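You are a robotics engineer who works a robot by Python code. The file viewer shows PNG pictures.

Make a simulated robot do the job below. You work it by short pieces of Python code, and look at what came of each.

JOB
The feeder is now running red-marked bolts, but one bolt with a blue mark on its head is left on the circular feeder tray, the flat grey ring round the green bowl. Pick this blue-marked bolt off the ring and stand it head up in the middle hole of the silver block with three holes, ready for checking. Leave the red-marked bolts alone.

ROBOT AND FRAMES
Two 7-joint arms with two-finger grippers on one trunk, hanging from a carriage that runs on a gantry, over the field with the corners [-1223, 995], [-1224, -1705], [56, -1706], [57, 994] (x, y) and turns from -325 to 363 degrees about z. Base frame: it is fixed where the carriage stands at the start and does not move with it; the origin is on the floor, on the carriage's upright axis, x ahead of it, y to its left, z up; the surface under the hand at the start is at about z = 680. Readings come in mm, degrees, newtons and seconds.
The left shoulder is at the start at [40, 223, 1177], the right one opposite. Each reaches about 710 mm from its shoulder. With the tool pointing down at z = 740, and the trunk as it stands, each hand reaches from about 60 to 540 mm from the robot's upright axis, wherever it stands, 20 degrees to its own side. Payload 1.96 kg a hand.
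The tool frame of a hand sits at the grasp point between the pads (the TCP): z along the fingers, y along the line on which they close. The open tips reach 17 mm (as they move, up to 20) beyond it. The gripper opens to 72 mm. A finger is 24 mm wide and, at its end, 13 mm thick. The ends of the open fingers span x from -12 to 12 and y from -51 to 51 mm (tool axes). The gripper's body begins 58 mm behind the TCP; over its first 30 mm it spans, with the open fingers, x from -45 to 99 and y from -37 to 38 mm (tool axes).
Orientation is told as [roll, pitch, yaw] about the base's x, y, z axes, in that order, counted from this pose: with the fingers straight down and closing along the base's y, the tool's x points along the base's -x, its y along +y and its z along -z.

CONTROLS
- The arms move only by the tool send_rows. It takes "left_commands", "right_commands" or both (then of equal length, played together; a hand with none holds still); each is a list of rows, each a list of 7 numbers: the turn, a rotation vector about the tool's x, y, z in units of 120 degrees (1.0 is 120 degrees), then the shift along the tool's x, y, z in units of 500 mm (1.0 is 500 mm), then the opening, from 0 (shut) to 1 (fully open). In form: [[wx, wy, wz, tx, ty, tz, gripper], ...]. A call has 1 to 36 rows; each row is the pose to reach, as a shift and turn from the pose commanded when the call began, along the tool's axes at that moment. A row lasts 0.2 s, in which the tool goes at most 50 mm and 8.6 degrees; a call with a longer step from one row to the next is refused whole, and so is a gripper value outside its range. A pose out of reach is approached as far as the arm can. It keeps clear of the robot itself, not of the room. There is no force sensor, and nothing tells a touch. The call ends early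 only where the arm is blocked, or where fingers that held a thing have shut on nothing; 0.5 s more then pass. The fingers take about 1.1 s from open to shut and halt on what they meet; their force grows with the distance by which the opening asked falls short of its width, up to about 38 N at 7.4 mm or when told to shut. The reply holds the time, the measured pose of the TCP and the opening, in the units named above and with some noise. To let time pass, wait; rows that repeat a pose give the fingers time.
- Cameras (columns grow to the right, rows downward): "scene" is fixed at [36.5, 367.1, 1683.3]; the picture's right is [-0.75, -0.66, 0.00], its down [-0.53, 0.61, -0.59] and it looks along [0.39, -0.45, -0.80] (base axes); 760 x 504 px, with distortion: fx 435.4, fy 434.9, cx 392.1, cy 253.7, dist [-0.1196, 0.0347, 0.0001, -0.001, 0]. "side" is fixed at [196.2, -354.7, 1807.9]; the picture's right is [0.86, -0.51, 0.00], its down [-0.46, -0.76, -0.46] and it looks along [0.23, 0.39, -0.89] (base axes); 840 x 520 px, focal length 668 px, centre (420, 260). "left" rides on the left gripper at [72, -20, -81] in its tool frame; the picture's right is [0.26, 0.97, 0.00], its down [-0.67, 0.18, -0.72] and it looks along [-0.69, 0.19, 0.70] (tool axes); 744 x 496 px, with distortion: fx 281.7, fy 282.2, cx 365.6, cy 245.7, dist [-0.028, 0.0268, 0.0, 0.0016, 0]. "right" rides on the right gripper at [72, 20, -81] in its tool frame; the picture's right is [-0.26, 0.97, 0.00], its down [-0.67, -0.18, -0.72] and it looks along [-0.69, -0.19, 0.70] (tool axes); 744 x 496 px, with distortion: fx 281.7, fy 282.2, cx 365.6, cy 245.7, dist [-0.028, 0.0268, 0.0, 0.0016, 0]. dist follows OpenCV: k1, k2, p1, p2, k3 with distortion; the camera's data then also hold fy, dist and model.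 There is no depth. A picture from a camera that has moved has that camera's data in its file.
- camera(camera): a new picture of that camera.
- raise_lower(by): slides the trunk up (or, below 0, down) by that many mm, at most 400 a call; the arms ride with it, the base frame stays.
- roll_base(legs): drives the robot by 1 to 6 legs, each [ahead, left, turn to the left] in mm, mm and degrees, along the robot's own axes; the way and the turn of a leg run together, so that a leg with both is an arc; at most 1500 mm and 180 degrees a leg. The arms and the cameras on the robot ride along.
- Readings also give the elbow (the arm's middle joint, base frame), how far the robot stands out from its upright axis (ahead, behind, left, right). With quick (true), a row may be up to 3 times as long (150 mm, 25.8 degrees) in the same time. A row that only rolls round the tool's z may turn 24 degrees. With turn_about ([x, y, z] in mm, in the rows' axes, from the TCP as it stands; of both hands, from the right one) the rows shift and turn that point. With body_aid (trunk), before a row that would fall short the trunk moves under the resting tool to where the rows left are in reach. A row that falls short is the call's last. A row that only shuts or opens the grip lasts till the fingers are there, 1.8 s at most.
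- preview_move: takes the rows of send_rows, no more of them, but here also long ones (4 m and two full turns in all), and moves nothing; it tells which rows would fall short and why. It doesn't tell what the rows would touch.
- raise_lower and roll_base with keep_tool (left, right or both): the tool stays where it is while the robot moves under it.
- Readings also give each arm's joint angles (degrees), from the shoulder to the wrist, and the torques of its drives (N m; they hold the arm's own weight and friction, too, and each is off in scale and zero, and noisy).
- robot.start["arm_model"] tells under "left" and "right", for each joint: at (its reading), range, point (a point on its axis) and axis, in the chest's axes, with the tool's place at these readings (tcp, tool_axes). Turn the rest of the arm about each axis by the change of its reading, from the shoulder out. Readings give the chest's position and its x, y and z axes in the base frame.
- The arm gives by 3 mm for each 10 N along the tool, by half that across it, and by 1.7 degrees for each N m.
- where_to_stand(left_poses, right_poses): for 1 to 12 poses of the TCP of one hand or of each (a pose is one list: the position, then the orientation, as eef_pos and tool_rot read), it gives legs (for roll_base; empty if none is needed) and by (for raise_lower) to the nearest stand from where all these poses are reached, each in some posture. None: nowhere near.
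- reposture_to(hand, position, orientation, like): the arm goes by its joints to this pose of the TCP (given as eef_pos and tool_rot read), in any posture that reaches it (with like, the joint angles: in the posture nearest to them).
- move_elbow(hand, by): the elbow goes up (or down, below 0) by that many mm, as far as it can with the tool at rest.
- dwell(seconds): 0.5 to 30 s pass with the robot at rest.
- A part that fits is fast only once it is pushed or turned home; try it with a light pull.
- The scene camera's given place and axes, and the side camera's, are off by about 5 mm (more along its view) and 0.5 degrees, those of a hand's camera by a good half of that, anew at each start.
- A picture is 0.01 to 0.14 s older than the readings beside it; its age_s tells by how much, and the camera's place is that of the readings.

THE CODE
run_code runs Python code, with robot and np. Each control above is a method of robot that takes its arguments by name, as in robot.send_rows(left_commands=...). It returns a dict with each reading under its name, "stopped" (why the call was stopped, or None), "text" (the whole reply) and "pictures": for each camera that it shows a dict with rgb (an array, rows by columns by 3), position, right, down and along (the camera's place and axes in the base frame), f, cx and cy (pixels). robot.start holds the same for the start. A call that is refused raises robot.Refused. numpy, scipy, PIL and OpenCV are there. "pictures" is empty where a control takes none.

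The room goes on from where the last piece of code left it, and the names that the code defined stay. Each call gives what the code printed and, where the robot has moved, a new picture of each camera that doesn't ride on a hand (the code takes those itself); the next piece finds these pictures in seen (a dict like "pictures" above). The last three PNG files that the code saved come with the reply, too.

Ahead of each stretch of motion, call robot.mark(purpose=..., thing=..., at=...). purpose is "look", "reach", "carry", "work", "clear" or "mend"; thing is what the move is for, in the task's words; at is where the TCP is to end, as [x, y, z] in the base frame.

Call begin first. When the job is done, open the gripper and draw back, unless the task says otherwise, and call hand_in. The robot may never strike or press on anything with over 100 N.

Request:
begin()

```text
The code runs in /workdir/runs/start0.
clock: 0.0
left_eef_pos: [433.0, 220.9, 1182.3]
left_tool_rot: [-0.1, 0.1, -0.1]
left_finger_gap: 71.8
left_joint angles: [157.9, -0.1, 0.3, 84.6, 0.0, -73.3, 0.2]
left_joint torques: [16.01, 0.27, 1.29, -5.06, 0.21, -0.24, -0.16]
left_elbow: [163.2, 223.3, 1409.3]
right_eef_pos: [276.4, -435.0, 1197.9]
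right_tool_rot: [0.0, 0.1, 0.0]
right_finger_gap: 71.7
right_joint angles: [157.6, -3.8, -70.8, 98.1, -62.7, -64.6, -9.0]
right_joint torques: [7.06, -4.43, -1.72, -5.89, -0.02, 0.02, -0.11]
right_elbow: [147.2, -231.9, 1415.0]
trunk travel left (down, up): [-500.0, 340.0]
robot x, y, heading: [-0.7, -1.9, 0.2]
stands out: [479.0, 94.0, 274.0, 487.0]
chest position: [0.2, -0.2, 1178.6]
chest axes: [[1.0, 0.0, 0.0], [0.0, 1.0, 0.0], [0.0, 0.0, 1.0]]
at 0 s; pictures: scene, side
```

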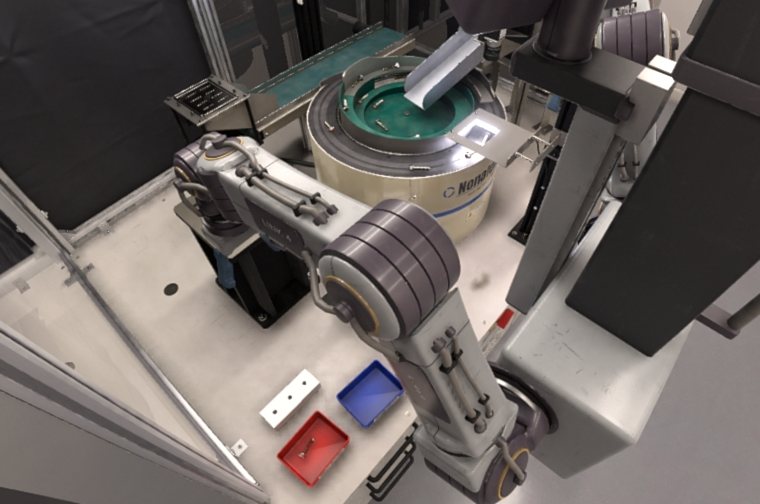

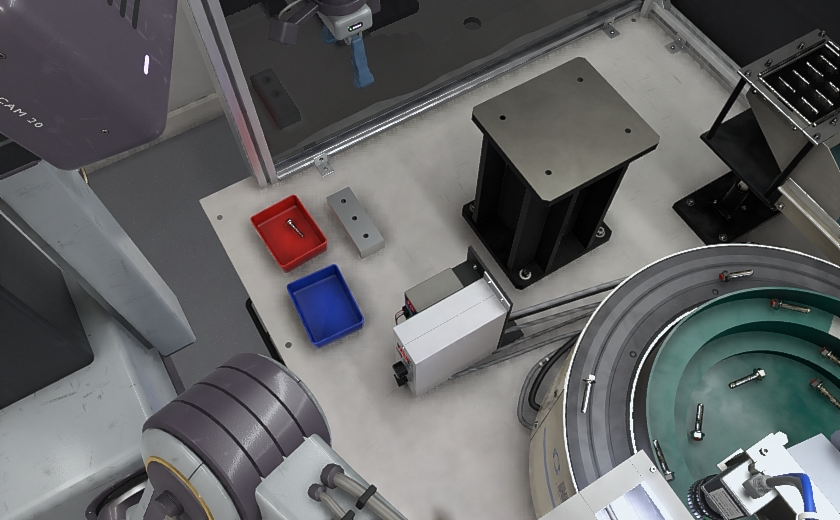

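```python
import cv2, pickle
from PIL import Image
print(robot.start.keys())
print(robot.start['arm_model'])
P={}
for c in ['scene','side','left','right']:
    r=robot.camera(camera=c); P[c]=r['pictures'][c]
    print(c,{k:v for k,v in P[c].items() if k!='rgb'})
    Image.fromarray(P[c]['rgb']).save(f'{c}0.png')
def crop(p,box,s,name):
    im=Image.fromarray(p['rgb']).crop(box); im=im.resize((im.width*s,im.height*s),Image.BICUBIC); im.save(name)
crop(P['side'],(540,230,840,520),4,'a.png')
import os;print(os.getcwd())
```

```text
dict_keys(['stopped', 'text', 'clock', 'left_eef_pos', 'left_tool_rot', 'left_finger_gap', 'left_joint angles', 'left_joint torques', 'left_elbow', 'right_eef_pos', 'right_tool_rot', 'right_finger_gap', 'right_joint angles', 'right_joint torques', 'right_elbow', 'trunk travel left (down, up)', 'robot x, y, heading', 'stands out', 'chest position', 'chest axes', 'pictures', 'arm_model'])
{'left': {'at': [157.87, -0.09, 0.26, 84.61, 0.05, -73.26, 0.22], 'range': [[-66.0, 170.0], [-23.0, 147.0], [-147.0, 147.0], [2.0, 144.0], [-84.0, 84.0], [-115.0, 115.0], [-172.0, 172.0]], 'point': [[40.0, 157.9, 0.0], [40.0, 222.7, 0.0], [69.5, 222.6, 72.4], [163.9, 222.2, 230.9], [367.2, 221.2, 198.8], [433.7, 220.9, 178.8], [433.7, 220.9, 123.8]], 'axis': [[0.0, -1.0, 0.0], [-0.9263, 0.0, 0.3768], [-0.3768, 0.0015, -0.9263], [0.0047, 1.0, -0.0003], [0.288, -0.0011, 0.9576], [-0.0039, -1.0, 0.0], [0.0, 0.0, 1.0]], 'slides': [False, False, False, False, False, False, False], 'tcp': [433.7, 220.9, 5.8], 'tool_axes': [[-1.0, 0.0, 0.0], [0.0, 1.0, 0.0], [0.0, 0.0, -1.0]]}, 'right': {'at': [157.57, -3.83, -70.84, 98.13, -62.73, -64.65, -8.98], 'range': [[-66.0, 170.0], [-23.0, 147.0], [-147.0, 147.0], [2.0, 144.0], [-84.0, 84.0], [-115.0, 115.0], [-172.0, 172.0]], 'point':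 [[40.0, -157.9, 0.0], [40.0, -222.7, 0.0], [69.8, -217.5, 72.1], [148.3, -231.4, 238.5], [215.2, -425.5, 223.5], [277.2, -435.3, 193.7], [277.1, -435.3, 138.7]], 'axis': [[0.0, -1.0, 0.0], [0.9243, 0.0, -0.3816], [0.3808, 0.0668, 0.9223], [0.8647, 0.3275, -0.3808], [-0.4232, 0.0671, -0.9035], [-0.1559, -0.9878, -0.0003], [-0.0004, 0.0004, -1.0]], 'slides': [False, False, False, False, False, False, False], 'tcp': [277.1, -435.3, 20.7], 'tool_axes': [[-1.0, -0.0002, 0.0004], [-0.0002, 1.0, 0.0004], [-0.0004, 0.0004, -1.0]]}}
scene {'position': array([  36.5,  367.1, 1683.3]), 'right': array([-0.7542, -0.6566,  0.    ]), 'down': array([-0.5278,  0.6063, -0.5948]), 'along': array([ 0.3906, -0.4486, -0.8039]), 'f': 435.4, 'cx': 392.1, 'cy': 253.7, 'fy': 434.9, 'dist': array([-1.196e-01,  3.470e-02,  1.000e-04, -1.000e-03,  0.000e+00]), 'model': 'radial', 'age_s': 0.021}
side {'position': array([ 196.2, -354.7, 1807.9]), 'right': array([ 0.8591, -0.5118,  0.    ]), 'down': array([-0.4551, -0.764 , -0.4574]), 'along': array([ 0.2341,  0.3929, -0.8893]), 'f': 668.3, 'cx': 420.0, 'cy': 260.0, 'age_s': 0.044}
left {'position': array([ 361.8,  202.6, 1262.7]), 'right': array([-0.2629,  0.9649,  0.0013]), 'down': array([0.6741, 0.1828, 0.7157]), 'along': array([ 0.6902,  0.189 , -0.6984]), 'f': 281.7, 'cx': 365.6, 'cy': 245.7, 'fy': 282.2, 'dist': array([-0.028 ,  0.0268,  0.    ,  0.0016,  0.    ]), 'model': 'radial', 'age_s': 0.028}
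right {'position': array([ 205.9, -415.4, 1280.2]), 'right': array([2.624e-01, 9.649e-01, 7.000e-04]), 'down': array([ 0.6738, -0.1837,  0.7158]), 'along': array([ 0.6908, -0.1875, -0.6983]), 'f': 281.7, 'cx': 365.6, 'cy': 245.7, 'fy': 282.2, 'dist': array([-0.028 ,  0.0268,  0.    ,  0.0016,  0.    ]), 'model': 'radial', 'age_s': 0.03}
/workdir/runs/start0
at 0 s; pictures: left0.png, right0.png, a.png
```

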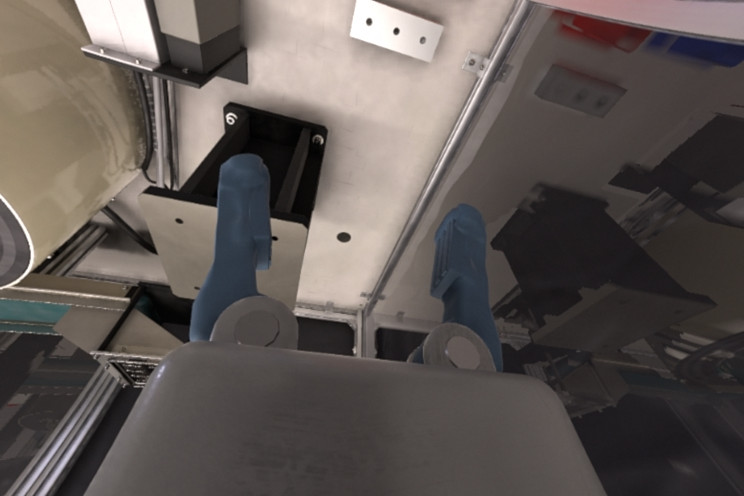

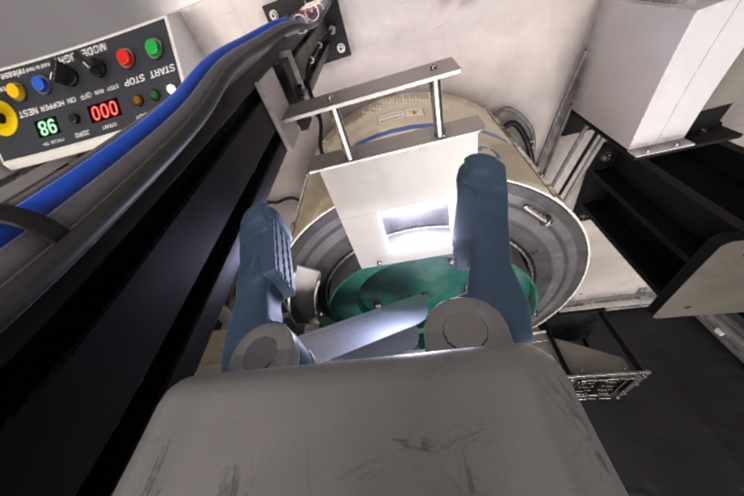

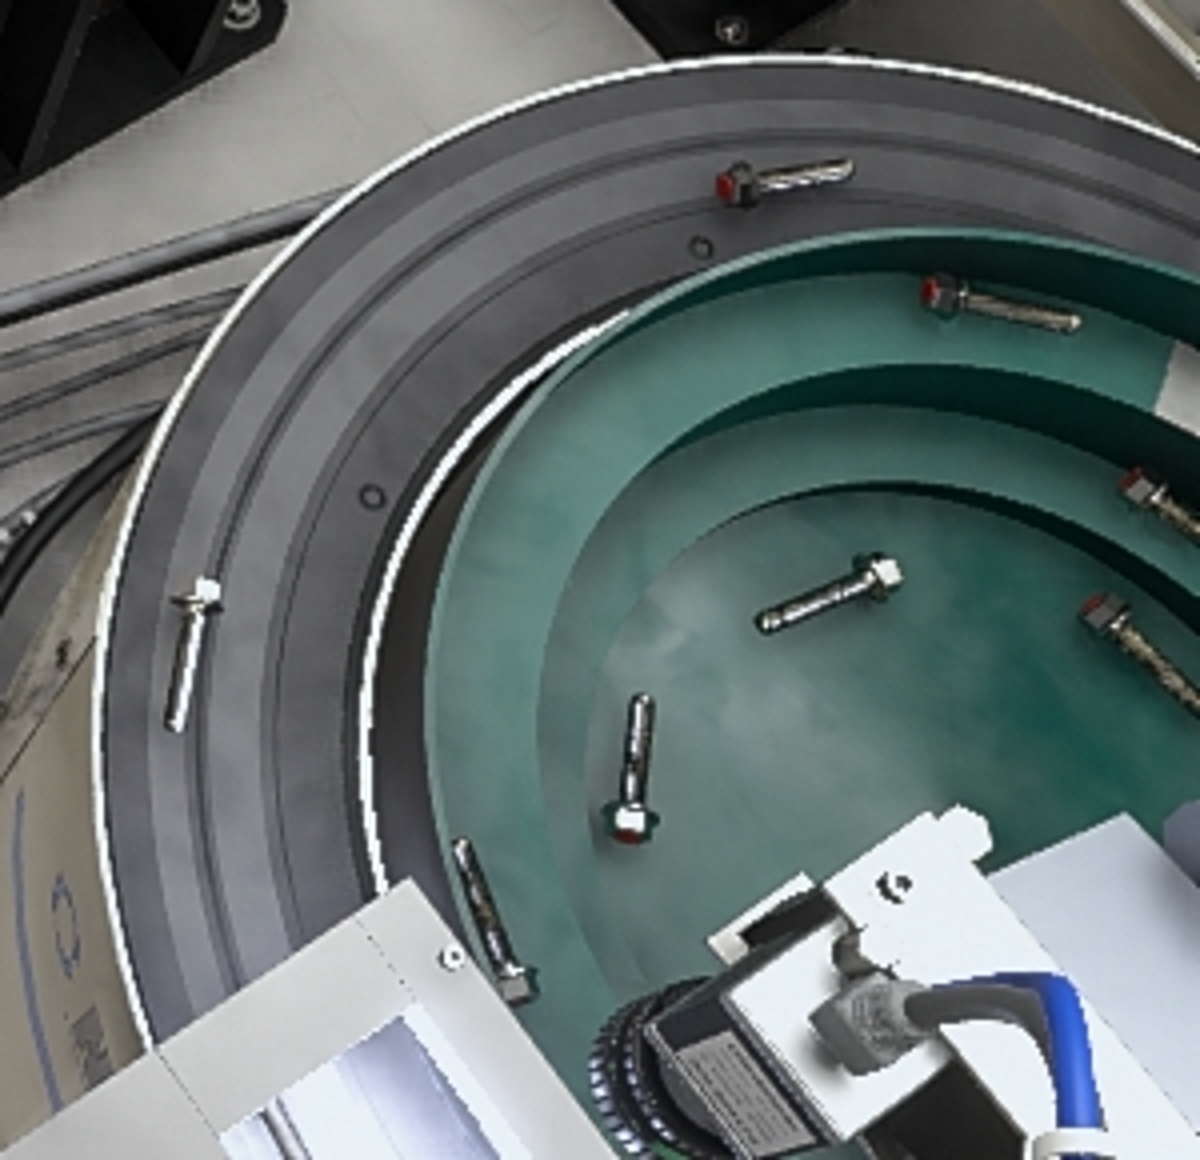

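```python
crop(P['scene'],(290,20,570,240),5,'a.png')
crop(P['right'],(470,150,620,300),7,'b.png')
crop(P['scene'],(390,145,450,190),16,'c.png')
```

```text
at 0 s; pictures: a.png, b.png, c.png
```

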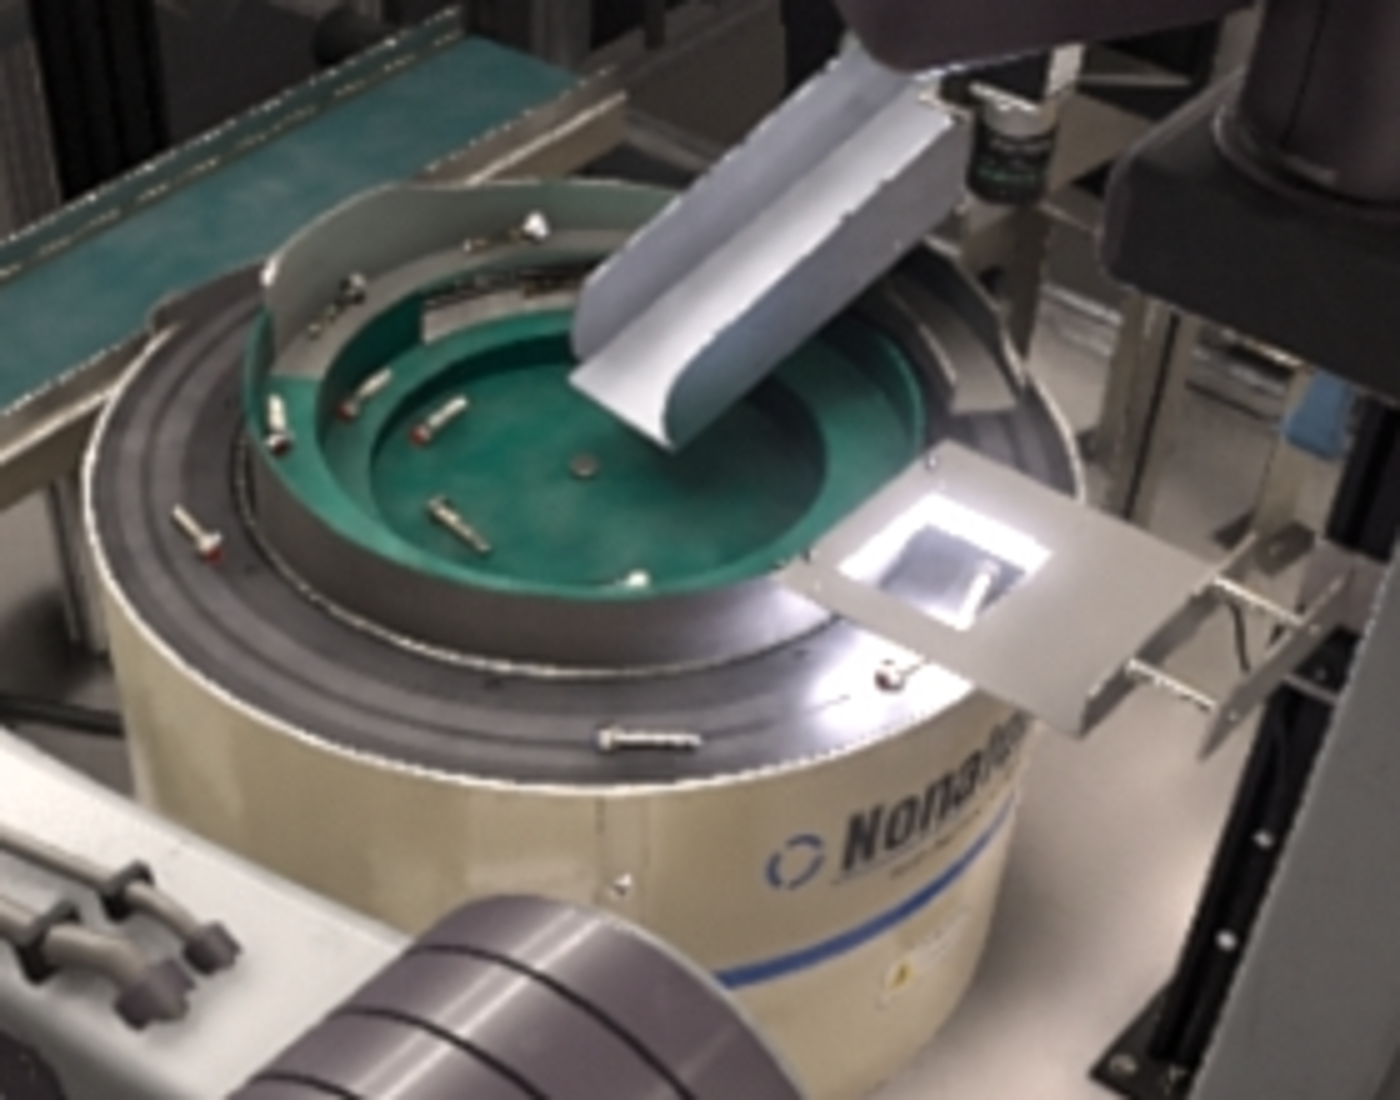

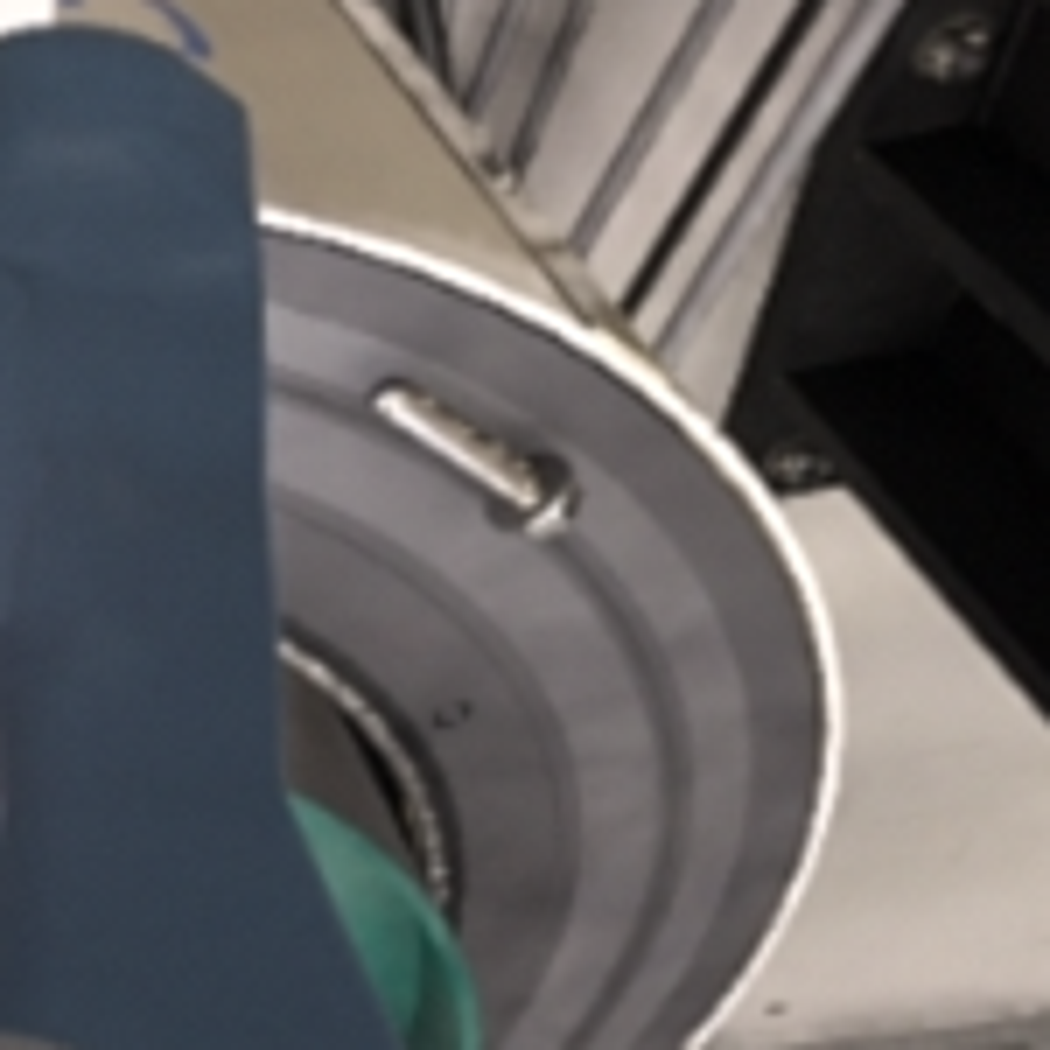

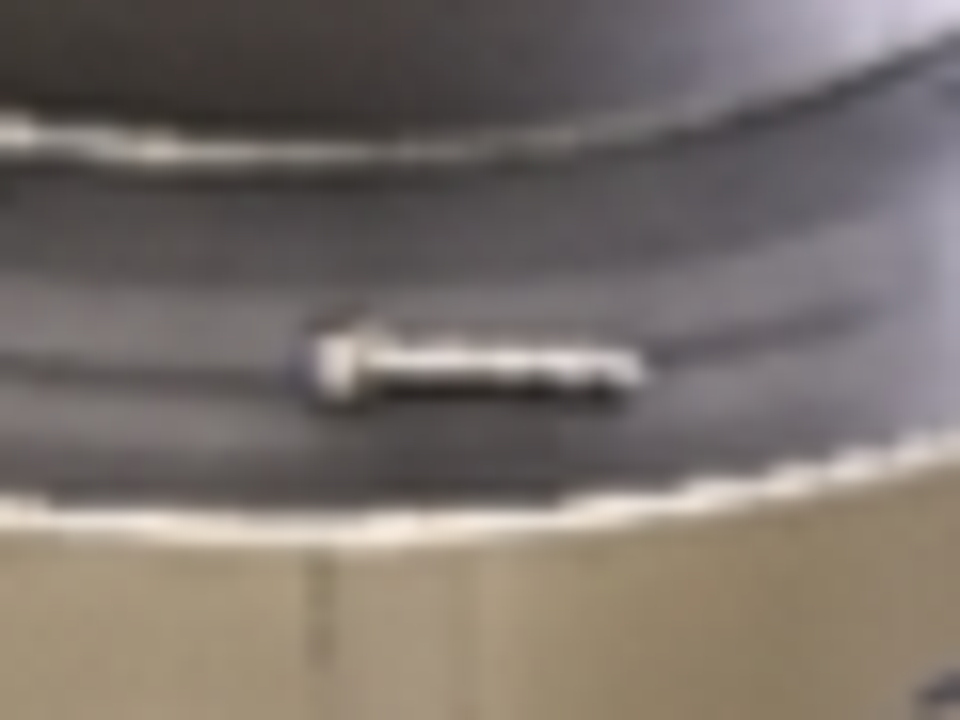

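```python
from scipy.spatial.transform import Rotation as Rot
from scipy.optimize import least_squares
np.set_printoptions(precision=2,suppress=True,linewidth=160)
def KD(p):
    K=np.array([[p['f'],0,p['cx']],[0,p.get('fy',p['f']),p['cy']],[0,0,1.]]); D=np.array(p.get('dist',np.zeros(5)),float); return K,D
def CR(p):
    M=np.array([p['right'],p['down'],p['along']],float).T
    u,s,vt=np.linalg.svd(M); return u@vt
def ray(p,uv):
    K,D=KD(p); x=cv2.undistortPointsIter(np.array([[uv]],float),K,D,None,None,(cv2.TERM_CRITERIA_COUNT|cv2.TERM_CRITERIA_EPS,50,1e-9))[0,0]
    d=CR(p)@np.array([x[0],x[1],1]); return np.array(p['position'],float),d/np.linalg.norm(d)
def proj(p,X):
    K,D=KD(p); X=np.atleast_2d(X).astype(float); Xc=(X-p['position'])@CR(p)
    return cv2.projectPoints(Xc,np.zeros(3),np.zeros(3),K,D)[0][:,0]
def tri(*obs):
    A=np.zeros((3,3));b=np.zeros(3);R=[]
    for p,uv in obs:
        o,d=ray(p,uv);M=np.eye(3)-np.outer(d,d);A+=M;b+=M@o;R.append((o,M))
    X=np.linalg.solve(A,b); return X,np.array([np.linalg.norm(M@(X-o)) for o,M in R])
def onz(p,uv,z):
    o,d=ray(p,uv); return o+d*(z-o[2])/d[2]
def snap(c,n=6):
    ps=[robot.camera(camera=c)['pictures'][c] for i in range(n)]
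    p=dict(ps[-1]); p['rgb']=np.clip(np.mean([q['rgb'].astype(float) for q in ps],0)+.5,0,255).astype(np.uint8)
    for k in ['position','right','down','along']: p[k]=np.mean([q[k] for q in ps],0)
    return p
def cropg(p,box,s,name,step=10,gain=1.0,pts=None):
    from PIL import ImageDraw
    a=np.clip(255*(p['rgb']/255.)**(1/gain),0,255).astype(np.uint8)
    im=Image.fromarray(a).crop(box); im=im.resize((im.width*s,im.height*s),Image.BICUBIC)
    d=ImageDraw.Draw(im)
    for x in range((box[0]//step+1)*step,box[2],step):
        X=(x-box[0]+.5)*s; d.line([(X,0),(X,8)],fill='yellow'); d.text((X+2,8),str(x),fill='yellow')
    for y in range((box[1]//step+1)*step,box[3],step):
        Y=(y-box[1]+.5)*s; d.line([(0,Y),(8,Y)],fill='yellow'); d.text((10,Y-4),str(y),fill='yellow')
    if pts is not None:
        for u,v in pts:
            X=(u-box[0]+.5)*s;Y=(v-box[1]+.5)*s; d.ellipse([X-2,Y-2,X+2,Y+2],fill='lime')
    im.save(name)
for c in P: P[c]=snap(c,8)
cropg(P['scene'],(245,355,335,445),11,'a.png')
cropg(P['side'],(310,175,400,265),11,'b.png')
cropg(P['left'],(340,0,460,80),9,'c.png')
print('head',tri((P['scene'],(410.5,167.3)),(P['side'],(591,377)),(P['right'],(548,223))))
print('tip',tri((P['scene'],(429.5,167.7)),(P['side'],(583,412)),(P['right'],(524,206))))
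print('hole',tri((P['scene'],(290,397)),(P['side'],(354.5,217.5)),(P['left'],(396,31))))
```

```text
head (array([ 512.06, -243.28,  988.22]), array([4.4 , 3.06, 4.19]))
tip (array([ 478.8 , -274.71,  983.1 ]), array([2.57, 1.66, 2.76]))
hole (array([426.41, 277.48, 695.79]), array([3.75, 3.09, 5.55]))
at 0 s; pictures: a.png, b.png, c.png
```

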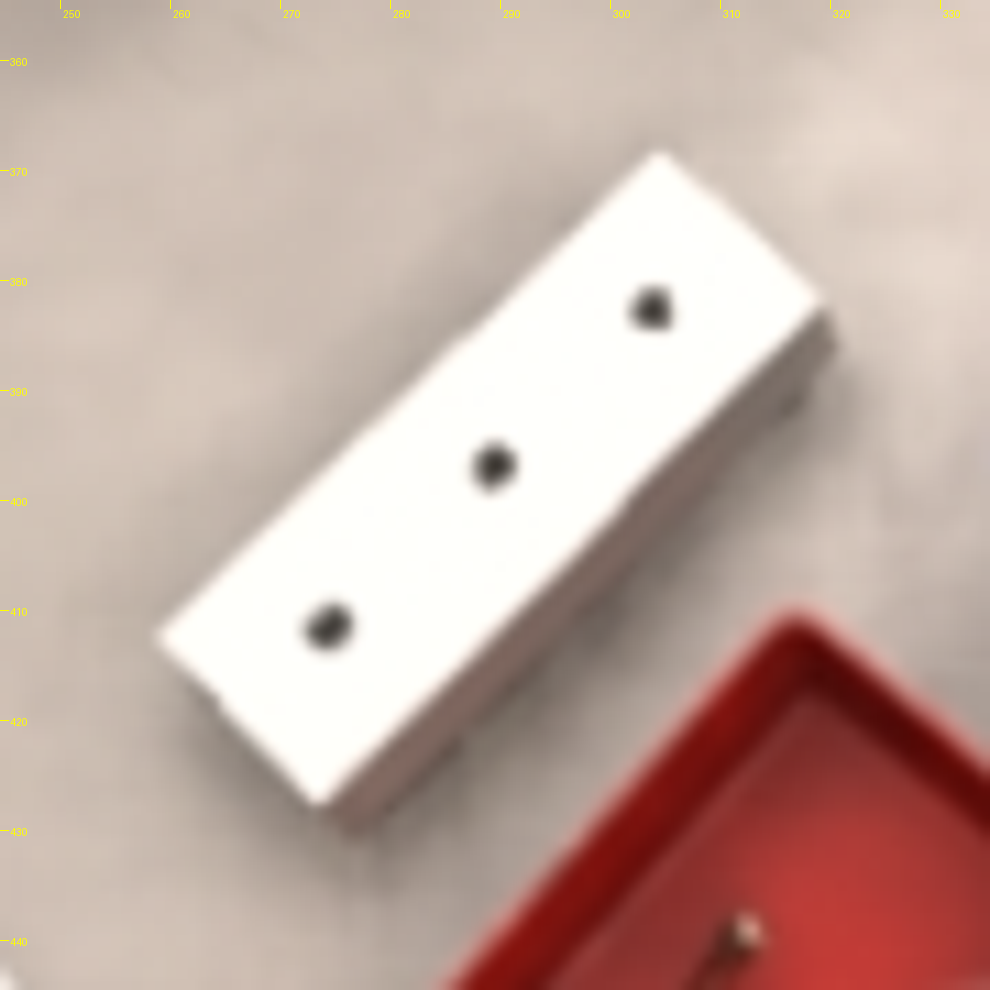

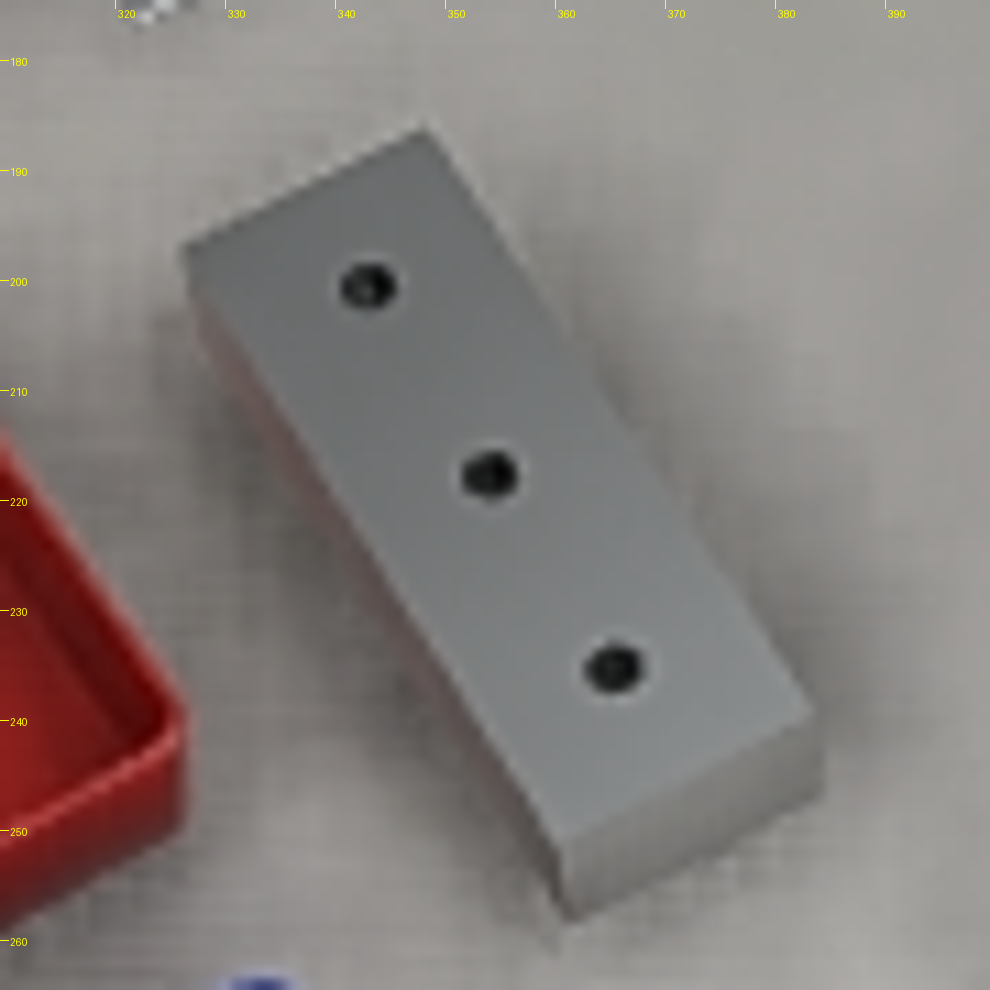

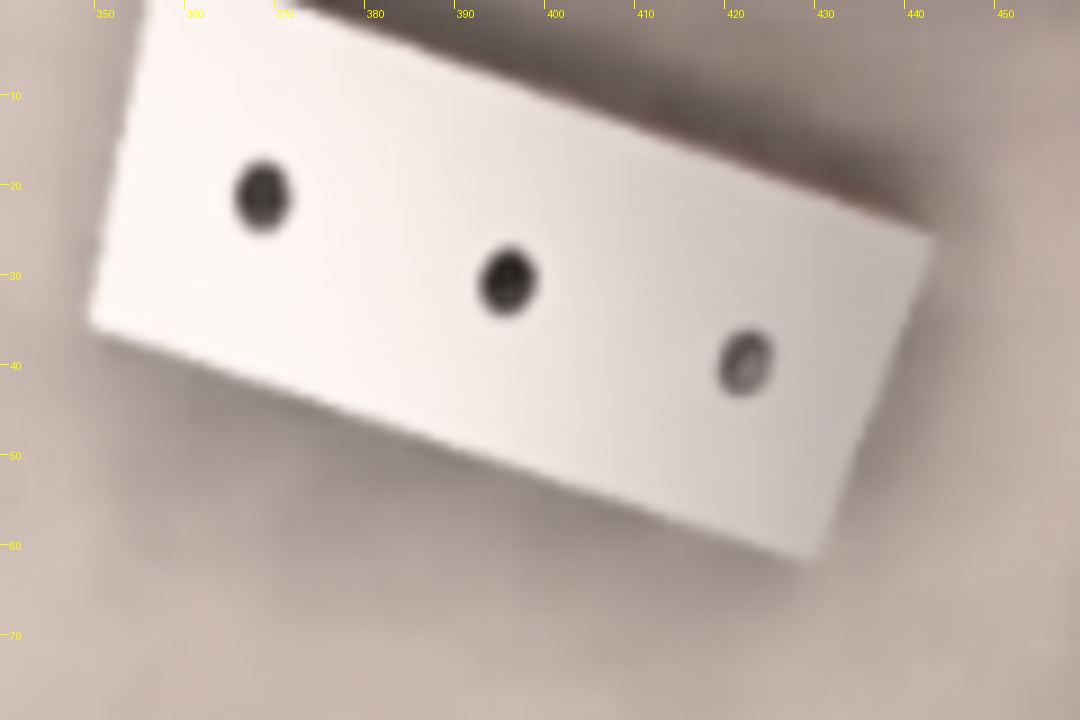

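```python
cropg(P['scene'],(0,0,760,504),2,'a.png',50,1.3)
cropg(P['side'],(0,0,840,520),2,'b.png',50,1.3)
cropg(P['left'],(0,0,744,496),2,'c.png',50,1.3)
cropg(P['right'],(0,0,744,496),2,'d.png',50,1.3)
```

```text
at 0 s; pictures: b.png, c.png, d.png
```

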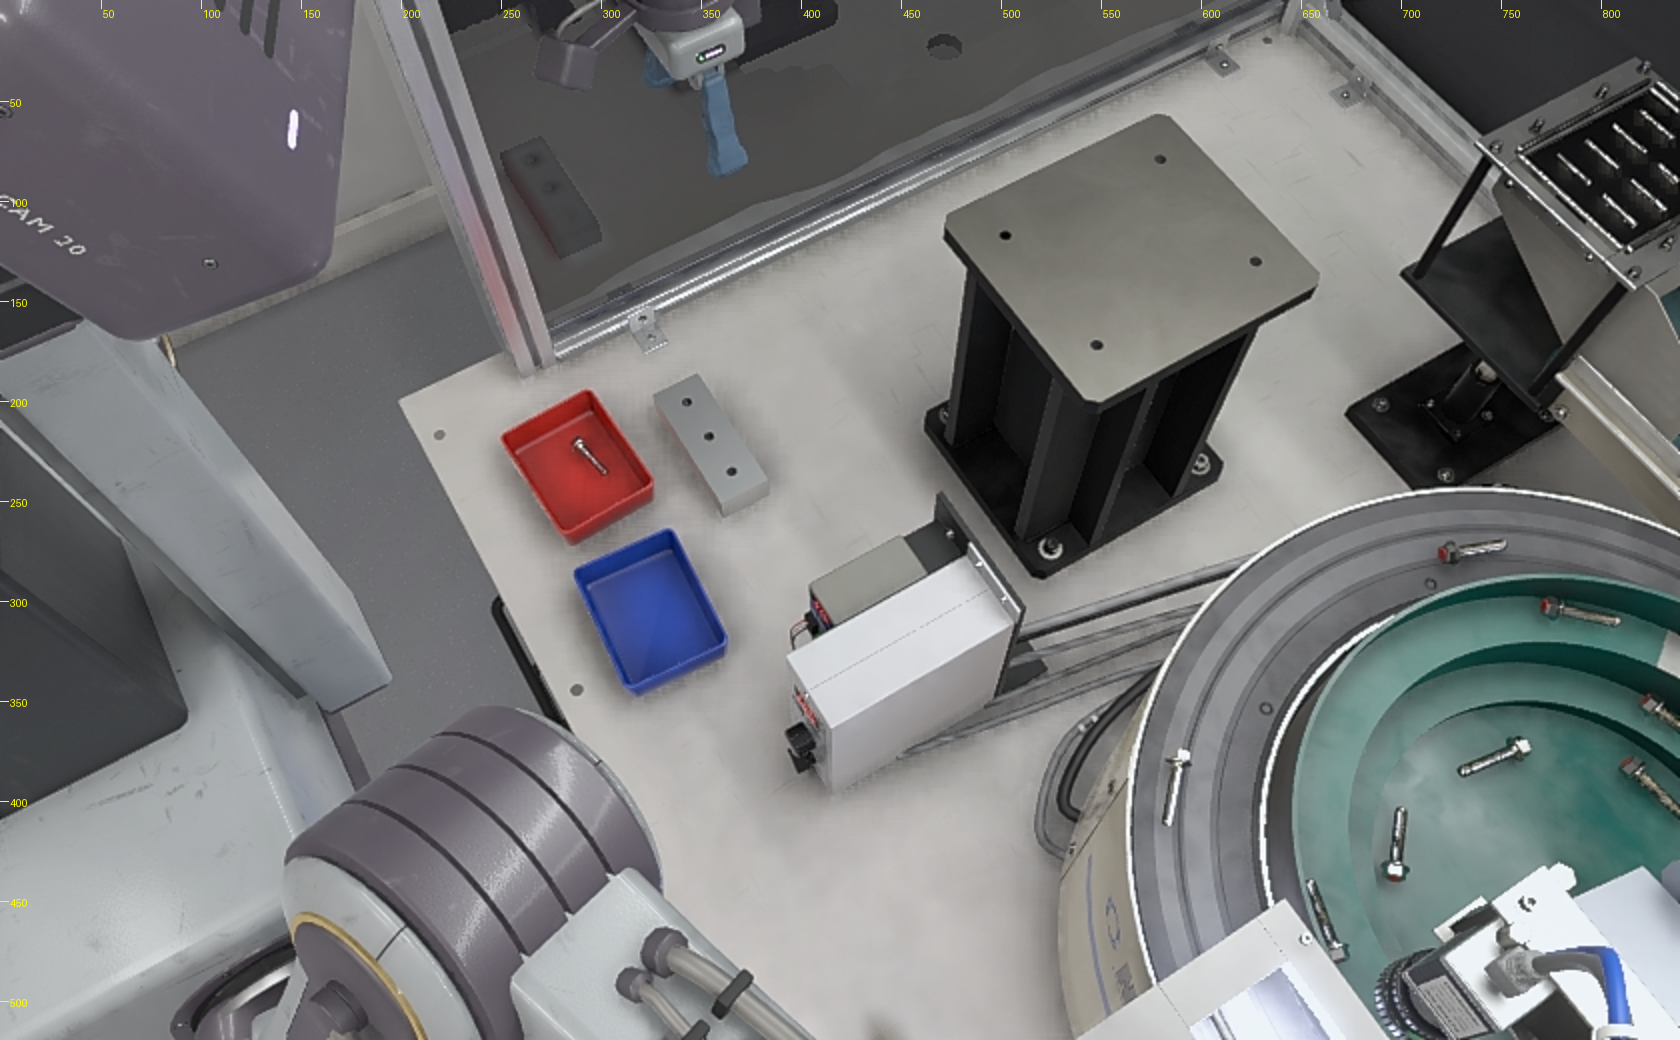

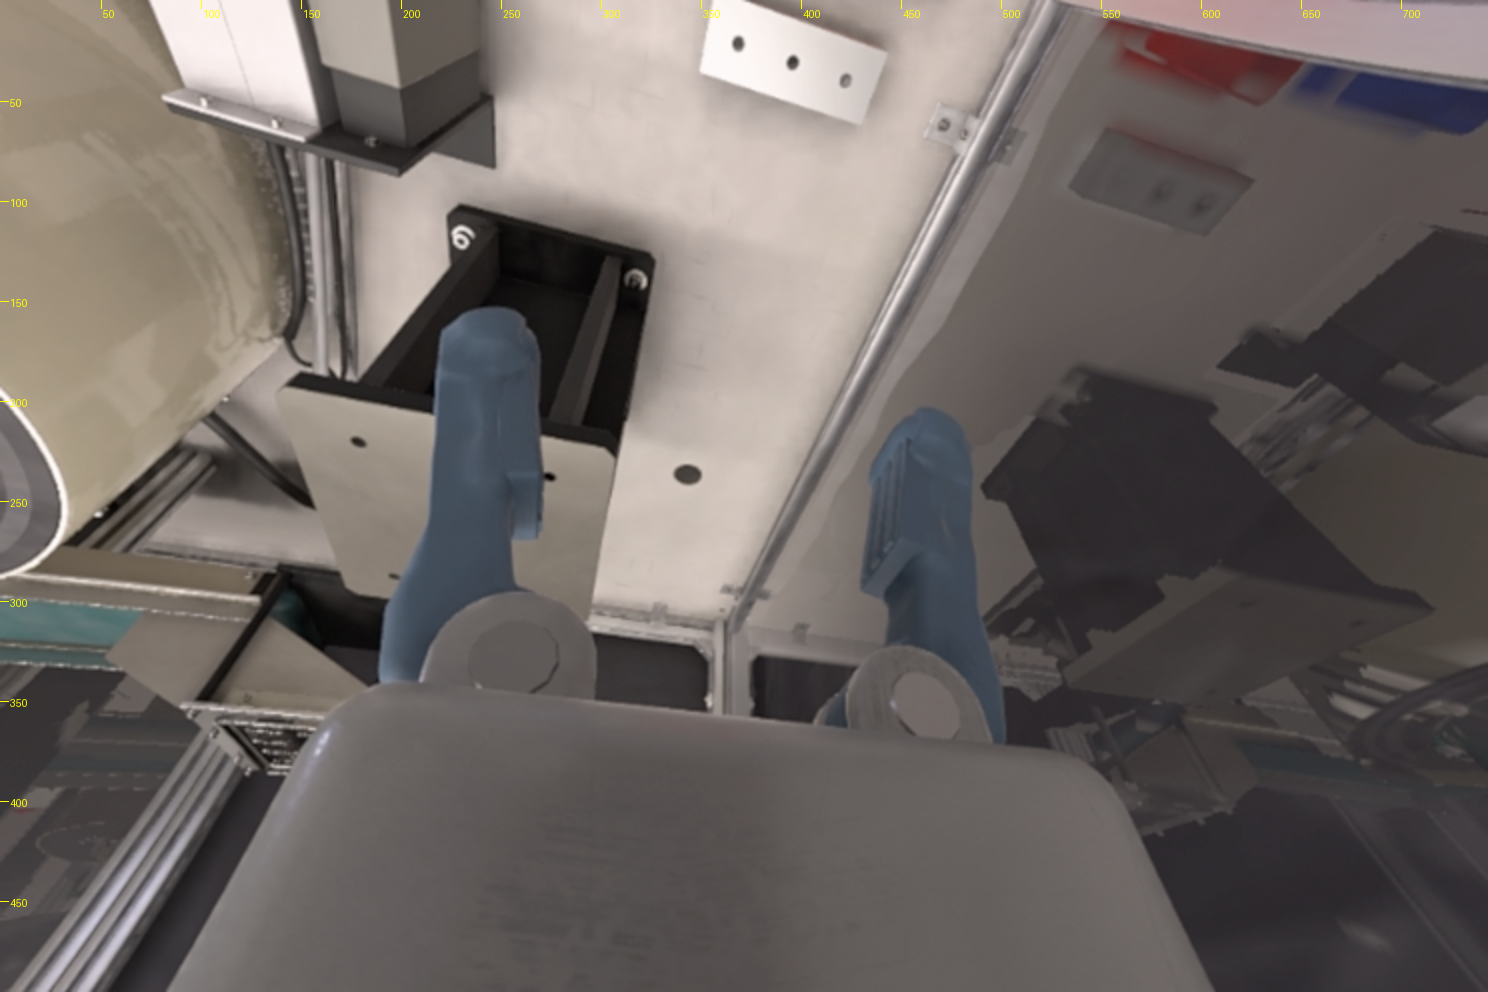

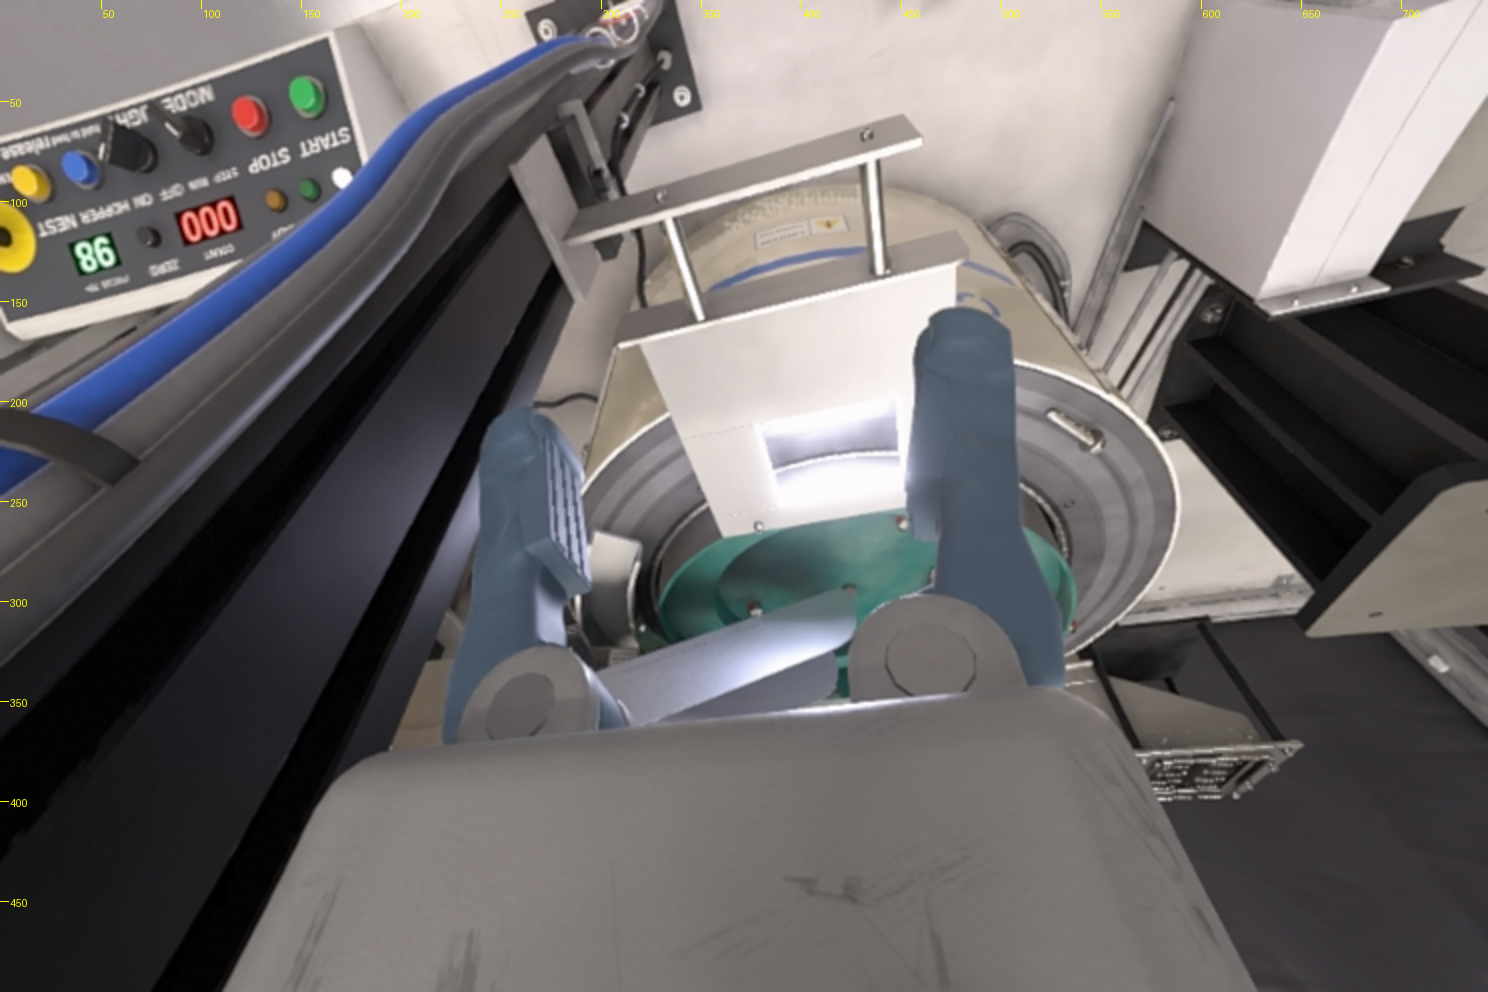

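View /workdir/runs/start0/a.png

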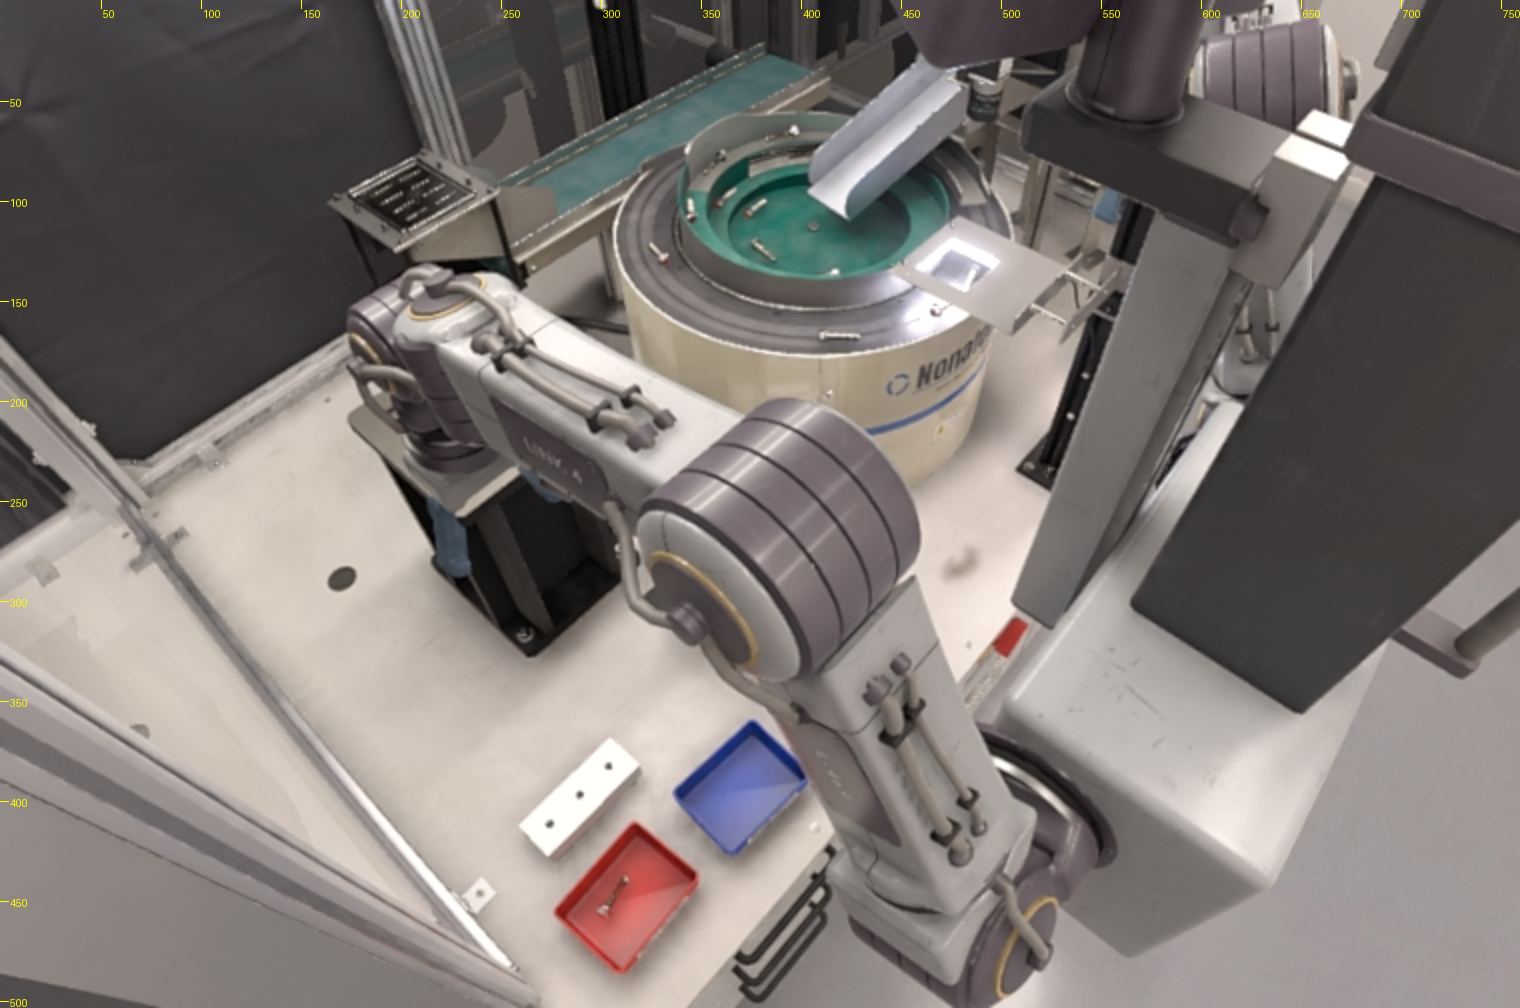

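```python
OBS={
'h1':dict(scene=(303.8,382.5),side=(365.3,235.3),left=(368.7,21.3)),
'h2':dict(scene=(289.5,396.9),side=(354,217.6),left=(395.9,30.7)),
'h3':dict(scene=(274.4,411.4),side=(343,200.5),left=(422.4,39.7)),
'c+-':dict(scene=(304.5,368),side=(383.7,239.3),left=(349.3,35.5)),
'c++':dict(scene=(258.5,412.2),side=(348.2,185.8),left=(430,62.3)),
'c-+':dict(scene=(273.4,427.8),side=(325.8,196.8),left=(443.7,25.7)),
'c--':dict(scene=(319.4,381.8),side=(360.5,251.3)),
'brk':dict(scene=(239.7,446.5),side=(325.3,168),left=(471.7,62.3)),
'sb--':dict(side=(525,273.5),left=(230.7,118.5),right=(606,157)),
'sb-+':dict(scene=(262,317),left=(317.5,139.5)),
'th':dict(scene=(170.7,289),left=(343.5,237)),
'ts':dict(scene=(407,413.3),side=(288,344.7)),
'st--':dict(side=(548.2,172.2),left=(179,220.7)),
'st+-':dict(side=(627.7,130.5),left=(197,288),right=(687.5,307)),
'st-+':dict(side=(502.5,117.5),left=(274.5,238.3)),
'rs':dict(side=(632.7,353.8),right=(534.3,251.7),scene=(388,156)),
'ls':dict(side=(652.7,469),scene=(451.5,130.5)),
'ls2':dict(scene=(476.3,111.7),right=(379.3,263)),
'bc':dict(scene=(406.3,112.8),right=(424.7,294.7)),
'red':dict(side=(721.3,276.3),scene=(332,130.7),right=(536.7,313)),
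'tip':dict(scene=(429.5,167.7),side=(583,412),right=(524,206)),
}
cams=['scene','side','left','right']
def adj(p,x):
    q=dict(p); R=Rot.from_rotvec(np.radians(x[3:])).as_matrix()@CR(p)
    q['position']=p['position']+x[:3]; q['right'],q['down'],q['along']=R.T; return q
names=list(OBS)
X0=np.array([tri(*[(P[c],uv) for c,uv in OBS[n].items()])[0] for n in names])
def res(x):
    r=[];Q={}
    for i,c in enumerate(cams):
        Q[c]=adj(P[c],x[6*i:6*i+6]); s=1 if i<2 else .55
        r+=list(x[6*i:6*i+3]/(4*s))+list(x[6*i+3:6*i+6]/(.4*s))
    X=x[24:].reshape(-1,3)
    for n,Xi in zip(names,X):
        for c,uv in OBS[n].items(): r+=list((proj(Q[c],Xi)[0]-uv)/.4)
    return np.array(r)
s=least_squares(res,np.r_[np.zeros(24),X0.ravel()],loss='soft_l1',f_scale=2)
print(s.x[:24].reshape(4,6)); CAL={c:s.x[6*i:6*i+6] for i,c in enumerate(cams)}
Q={c:adj(P[c],CAL[c]) for c in cams}
for n,Xi in zip(names,s.x[24:].reshape(-1,3)):
    print(n,Xi,[ (proj(Q[c],Xi)[0]-uv).round(1) for c,uv in OBS[n].items()])
def T(**k): return tri(*[(Q[c],uv) for c,uv in k.items()])
print('box top -x -y',T(side=(415.5,364),right=(699,10)))
print('box plate +x -y',T(side=(511,304),right=(635,158),left=(81.5,48.5)))
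print('box plate +x +y',T(side=(470,246),right=(742,134),left=(200,87)))
print('light corner',T(side=(642,450),scene=(445,135.5)))
print('light corner2',T(right=(481,131),scene=(506,159)))
print('light corner3',T(right=(309,173),scene=(533,132)))
print('light corner4',T(right=(361,268),scene=(479,107.5)))
print('bar end',T(right=(461,70),scene=(532,162)))
print('chute end',T(right=(427,295),scene=(423.5,109)))
for n,uv in dict(post=(268,187),wall=(450,98),far=(645,15),tc=(199.5,201)).items(): print(n,onz(Q['side'],uv,680))
cropg(P['side'],(565,362,615,422),16,'a.png',5)
cropg(P['right'],(512,195,562,235),18,'b.png',5)
cropg(P['scene'],(400,155,440,180),22,'c.png',5)
```

```text
[[ 0.93 -3.86 -1.54 -0.09 -0.33 -0.32]
 [-3.7  -1.57  0.23  0.12 -0.18 -0.14]
 [-0.04  1.8   0.09  0.24  0.05  0.04]
 [ 0.79 -0.15  0.3  -0.39  0.2   0.04]]
h1 [425.43 229.48 710.21] [array([0.1, 0.1]), array([ 0.2, -0.2]), array([-0. , -0.1])]
h2 [425.34 274.44 710.22] [array([ 0., -0.]), array([ 0.1, -0. ]), array([ 0.1, -0. ])]
h3 [425.29 319.55 710.45] [array([0.2, 0.1]), array([ 0. , -0.1]), array([-0. ,  0.1])]
c+- [450.69 204.23 710.  ] [array([-0. ,  0.1]), array([ 0. , -0.1]), array([-0.1, -0. ])]
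c++ [450.72 344.82 709.96] [array([0.3, 0.1]), array([ 0.3, -0.2]), array([ 0.1, -0. ])]
c-+ [400.38 345.06 708.81] [array([ 0.1, -0.1]), array([-0.2,  0.1]), array([0. , 0.2])]
c-- [400.71 204.21 709.31] [array([-0.2, -0.1]), array([-0.1,  0.1])]
brk [435.75 423.14 683.58] [array([-0.3, -0.3]), array([-0.2,  0.4]), array([0.1, 0. ])]
sb-- [639.43  10.64 704.6 ] [array([-0.1,  0. ]), array([-0. ,  0.1]), array([-0.,  0.])]
sb-+ [641.29 180.28 697.67] [array([0., 0.]), array([0., 0.])]
th [912.81 293.4  685.91] [array([-0.1, -0.2]), array([ 0.1, -0.2])]
ts [205.37 120.26 678.52] [array([0.1, 0.1]), array([ 0.1, -0.1])]
st-- [650.69  36.1  988.15] [array([-0. ,  0.1]), array([0. , 0.1])]
st+- [801.49  36.3  988.34] [array([ 0.1, -0. ]), array([-0.,  0.]), array([ 0. , -0.1])]
st-+ [650.71 156.36 988.18] [array([ 0.1, -0.2]), array([-0. , -0.2])]
rs [ 580.12 -248.88  982.38] [array([-0.1,  0. ]), array([-0. ,  0.3]), array([0.1, 0.4])]
ls [ 487.94 -373.54 1034.5 ] [array([-0.1,  0.1]), array([-0.3, -0.2])]
ls2 [ 482.33 -473.34 1037.28] [array([0.1, 0.2]), array([-0. ,  0.1])]
bc [ 668.75 -426.46  971.66] [array([0.1, 0.4]), array([-0. ,  0.3])]
red [ 748.89 -225.33  993.65] [array([-0.1, -0.3]), array([ 0. , -1.1]), array([-0.2, -0.6])]
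tip [ 476.6  -277.45  987.31] [array([-0.2, -0.1]), array([0.1, 0.2]), array([ 0.2, -0.1])]
box top -x -y (array([349.19, -83.84, 872.34]), array([0.5, 0.5]))
box plate +x -y (array([518.34, -79.93, 882.75]), array([1.37, 0.48, 1.83]))
box plate +x +y (array([520.87,  37.75, 880.67]), array([1.45, 1.76, 0.69]))
light corner (array([ 491.13, -351.33, 1031.34]), array([1.37, 1.37]))
light corner2 (array([ 326.03, -351.62, 1051.88]), array([0.19, 0.19]))
light corner3 (array([ 340.25, -514.1 , 1024.88]), array([0.08, 0.08]))
light corner4 (array([ 491.78, -501.15, 1031.92]), array([0.14, 0.14]))
bar end (array([ 273.35, -368.62, 1062.99]), array([0.28, 0.28]))
chute end (array([ 608.04, -421.55, 1014.03]), array([0.91, 0.91]))
post [316.97 444.07 680.  ]
wall [754.69 451.81 680.  ]
far [1281.73  429.79  680.  ]
tc [185.8  483.67 680.  ]
at 0 s; pictures: a.png, b.png, c.png
```

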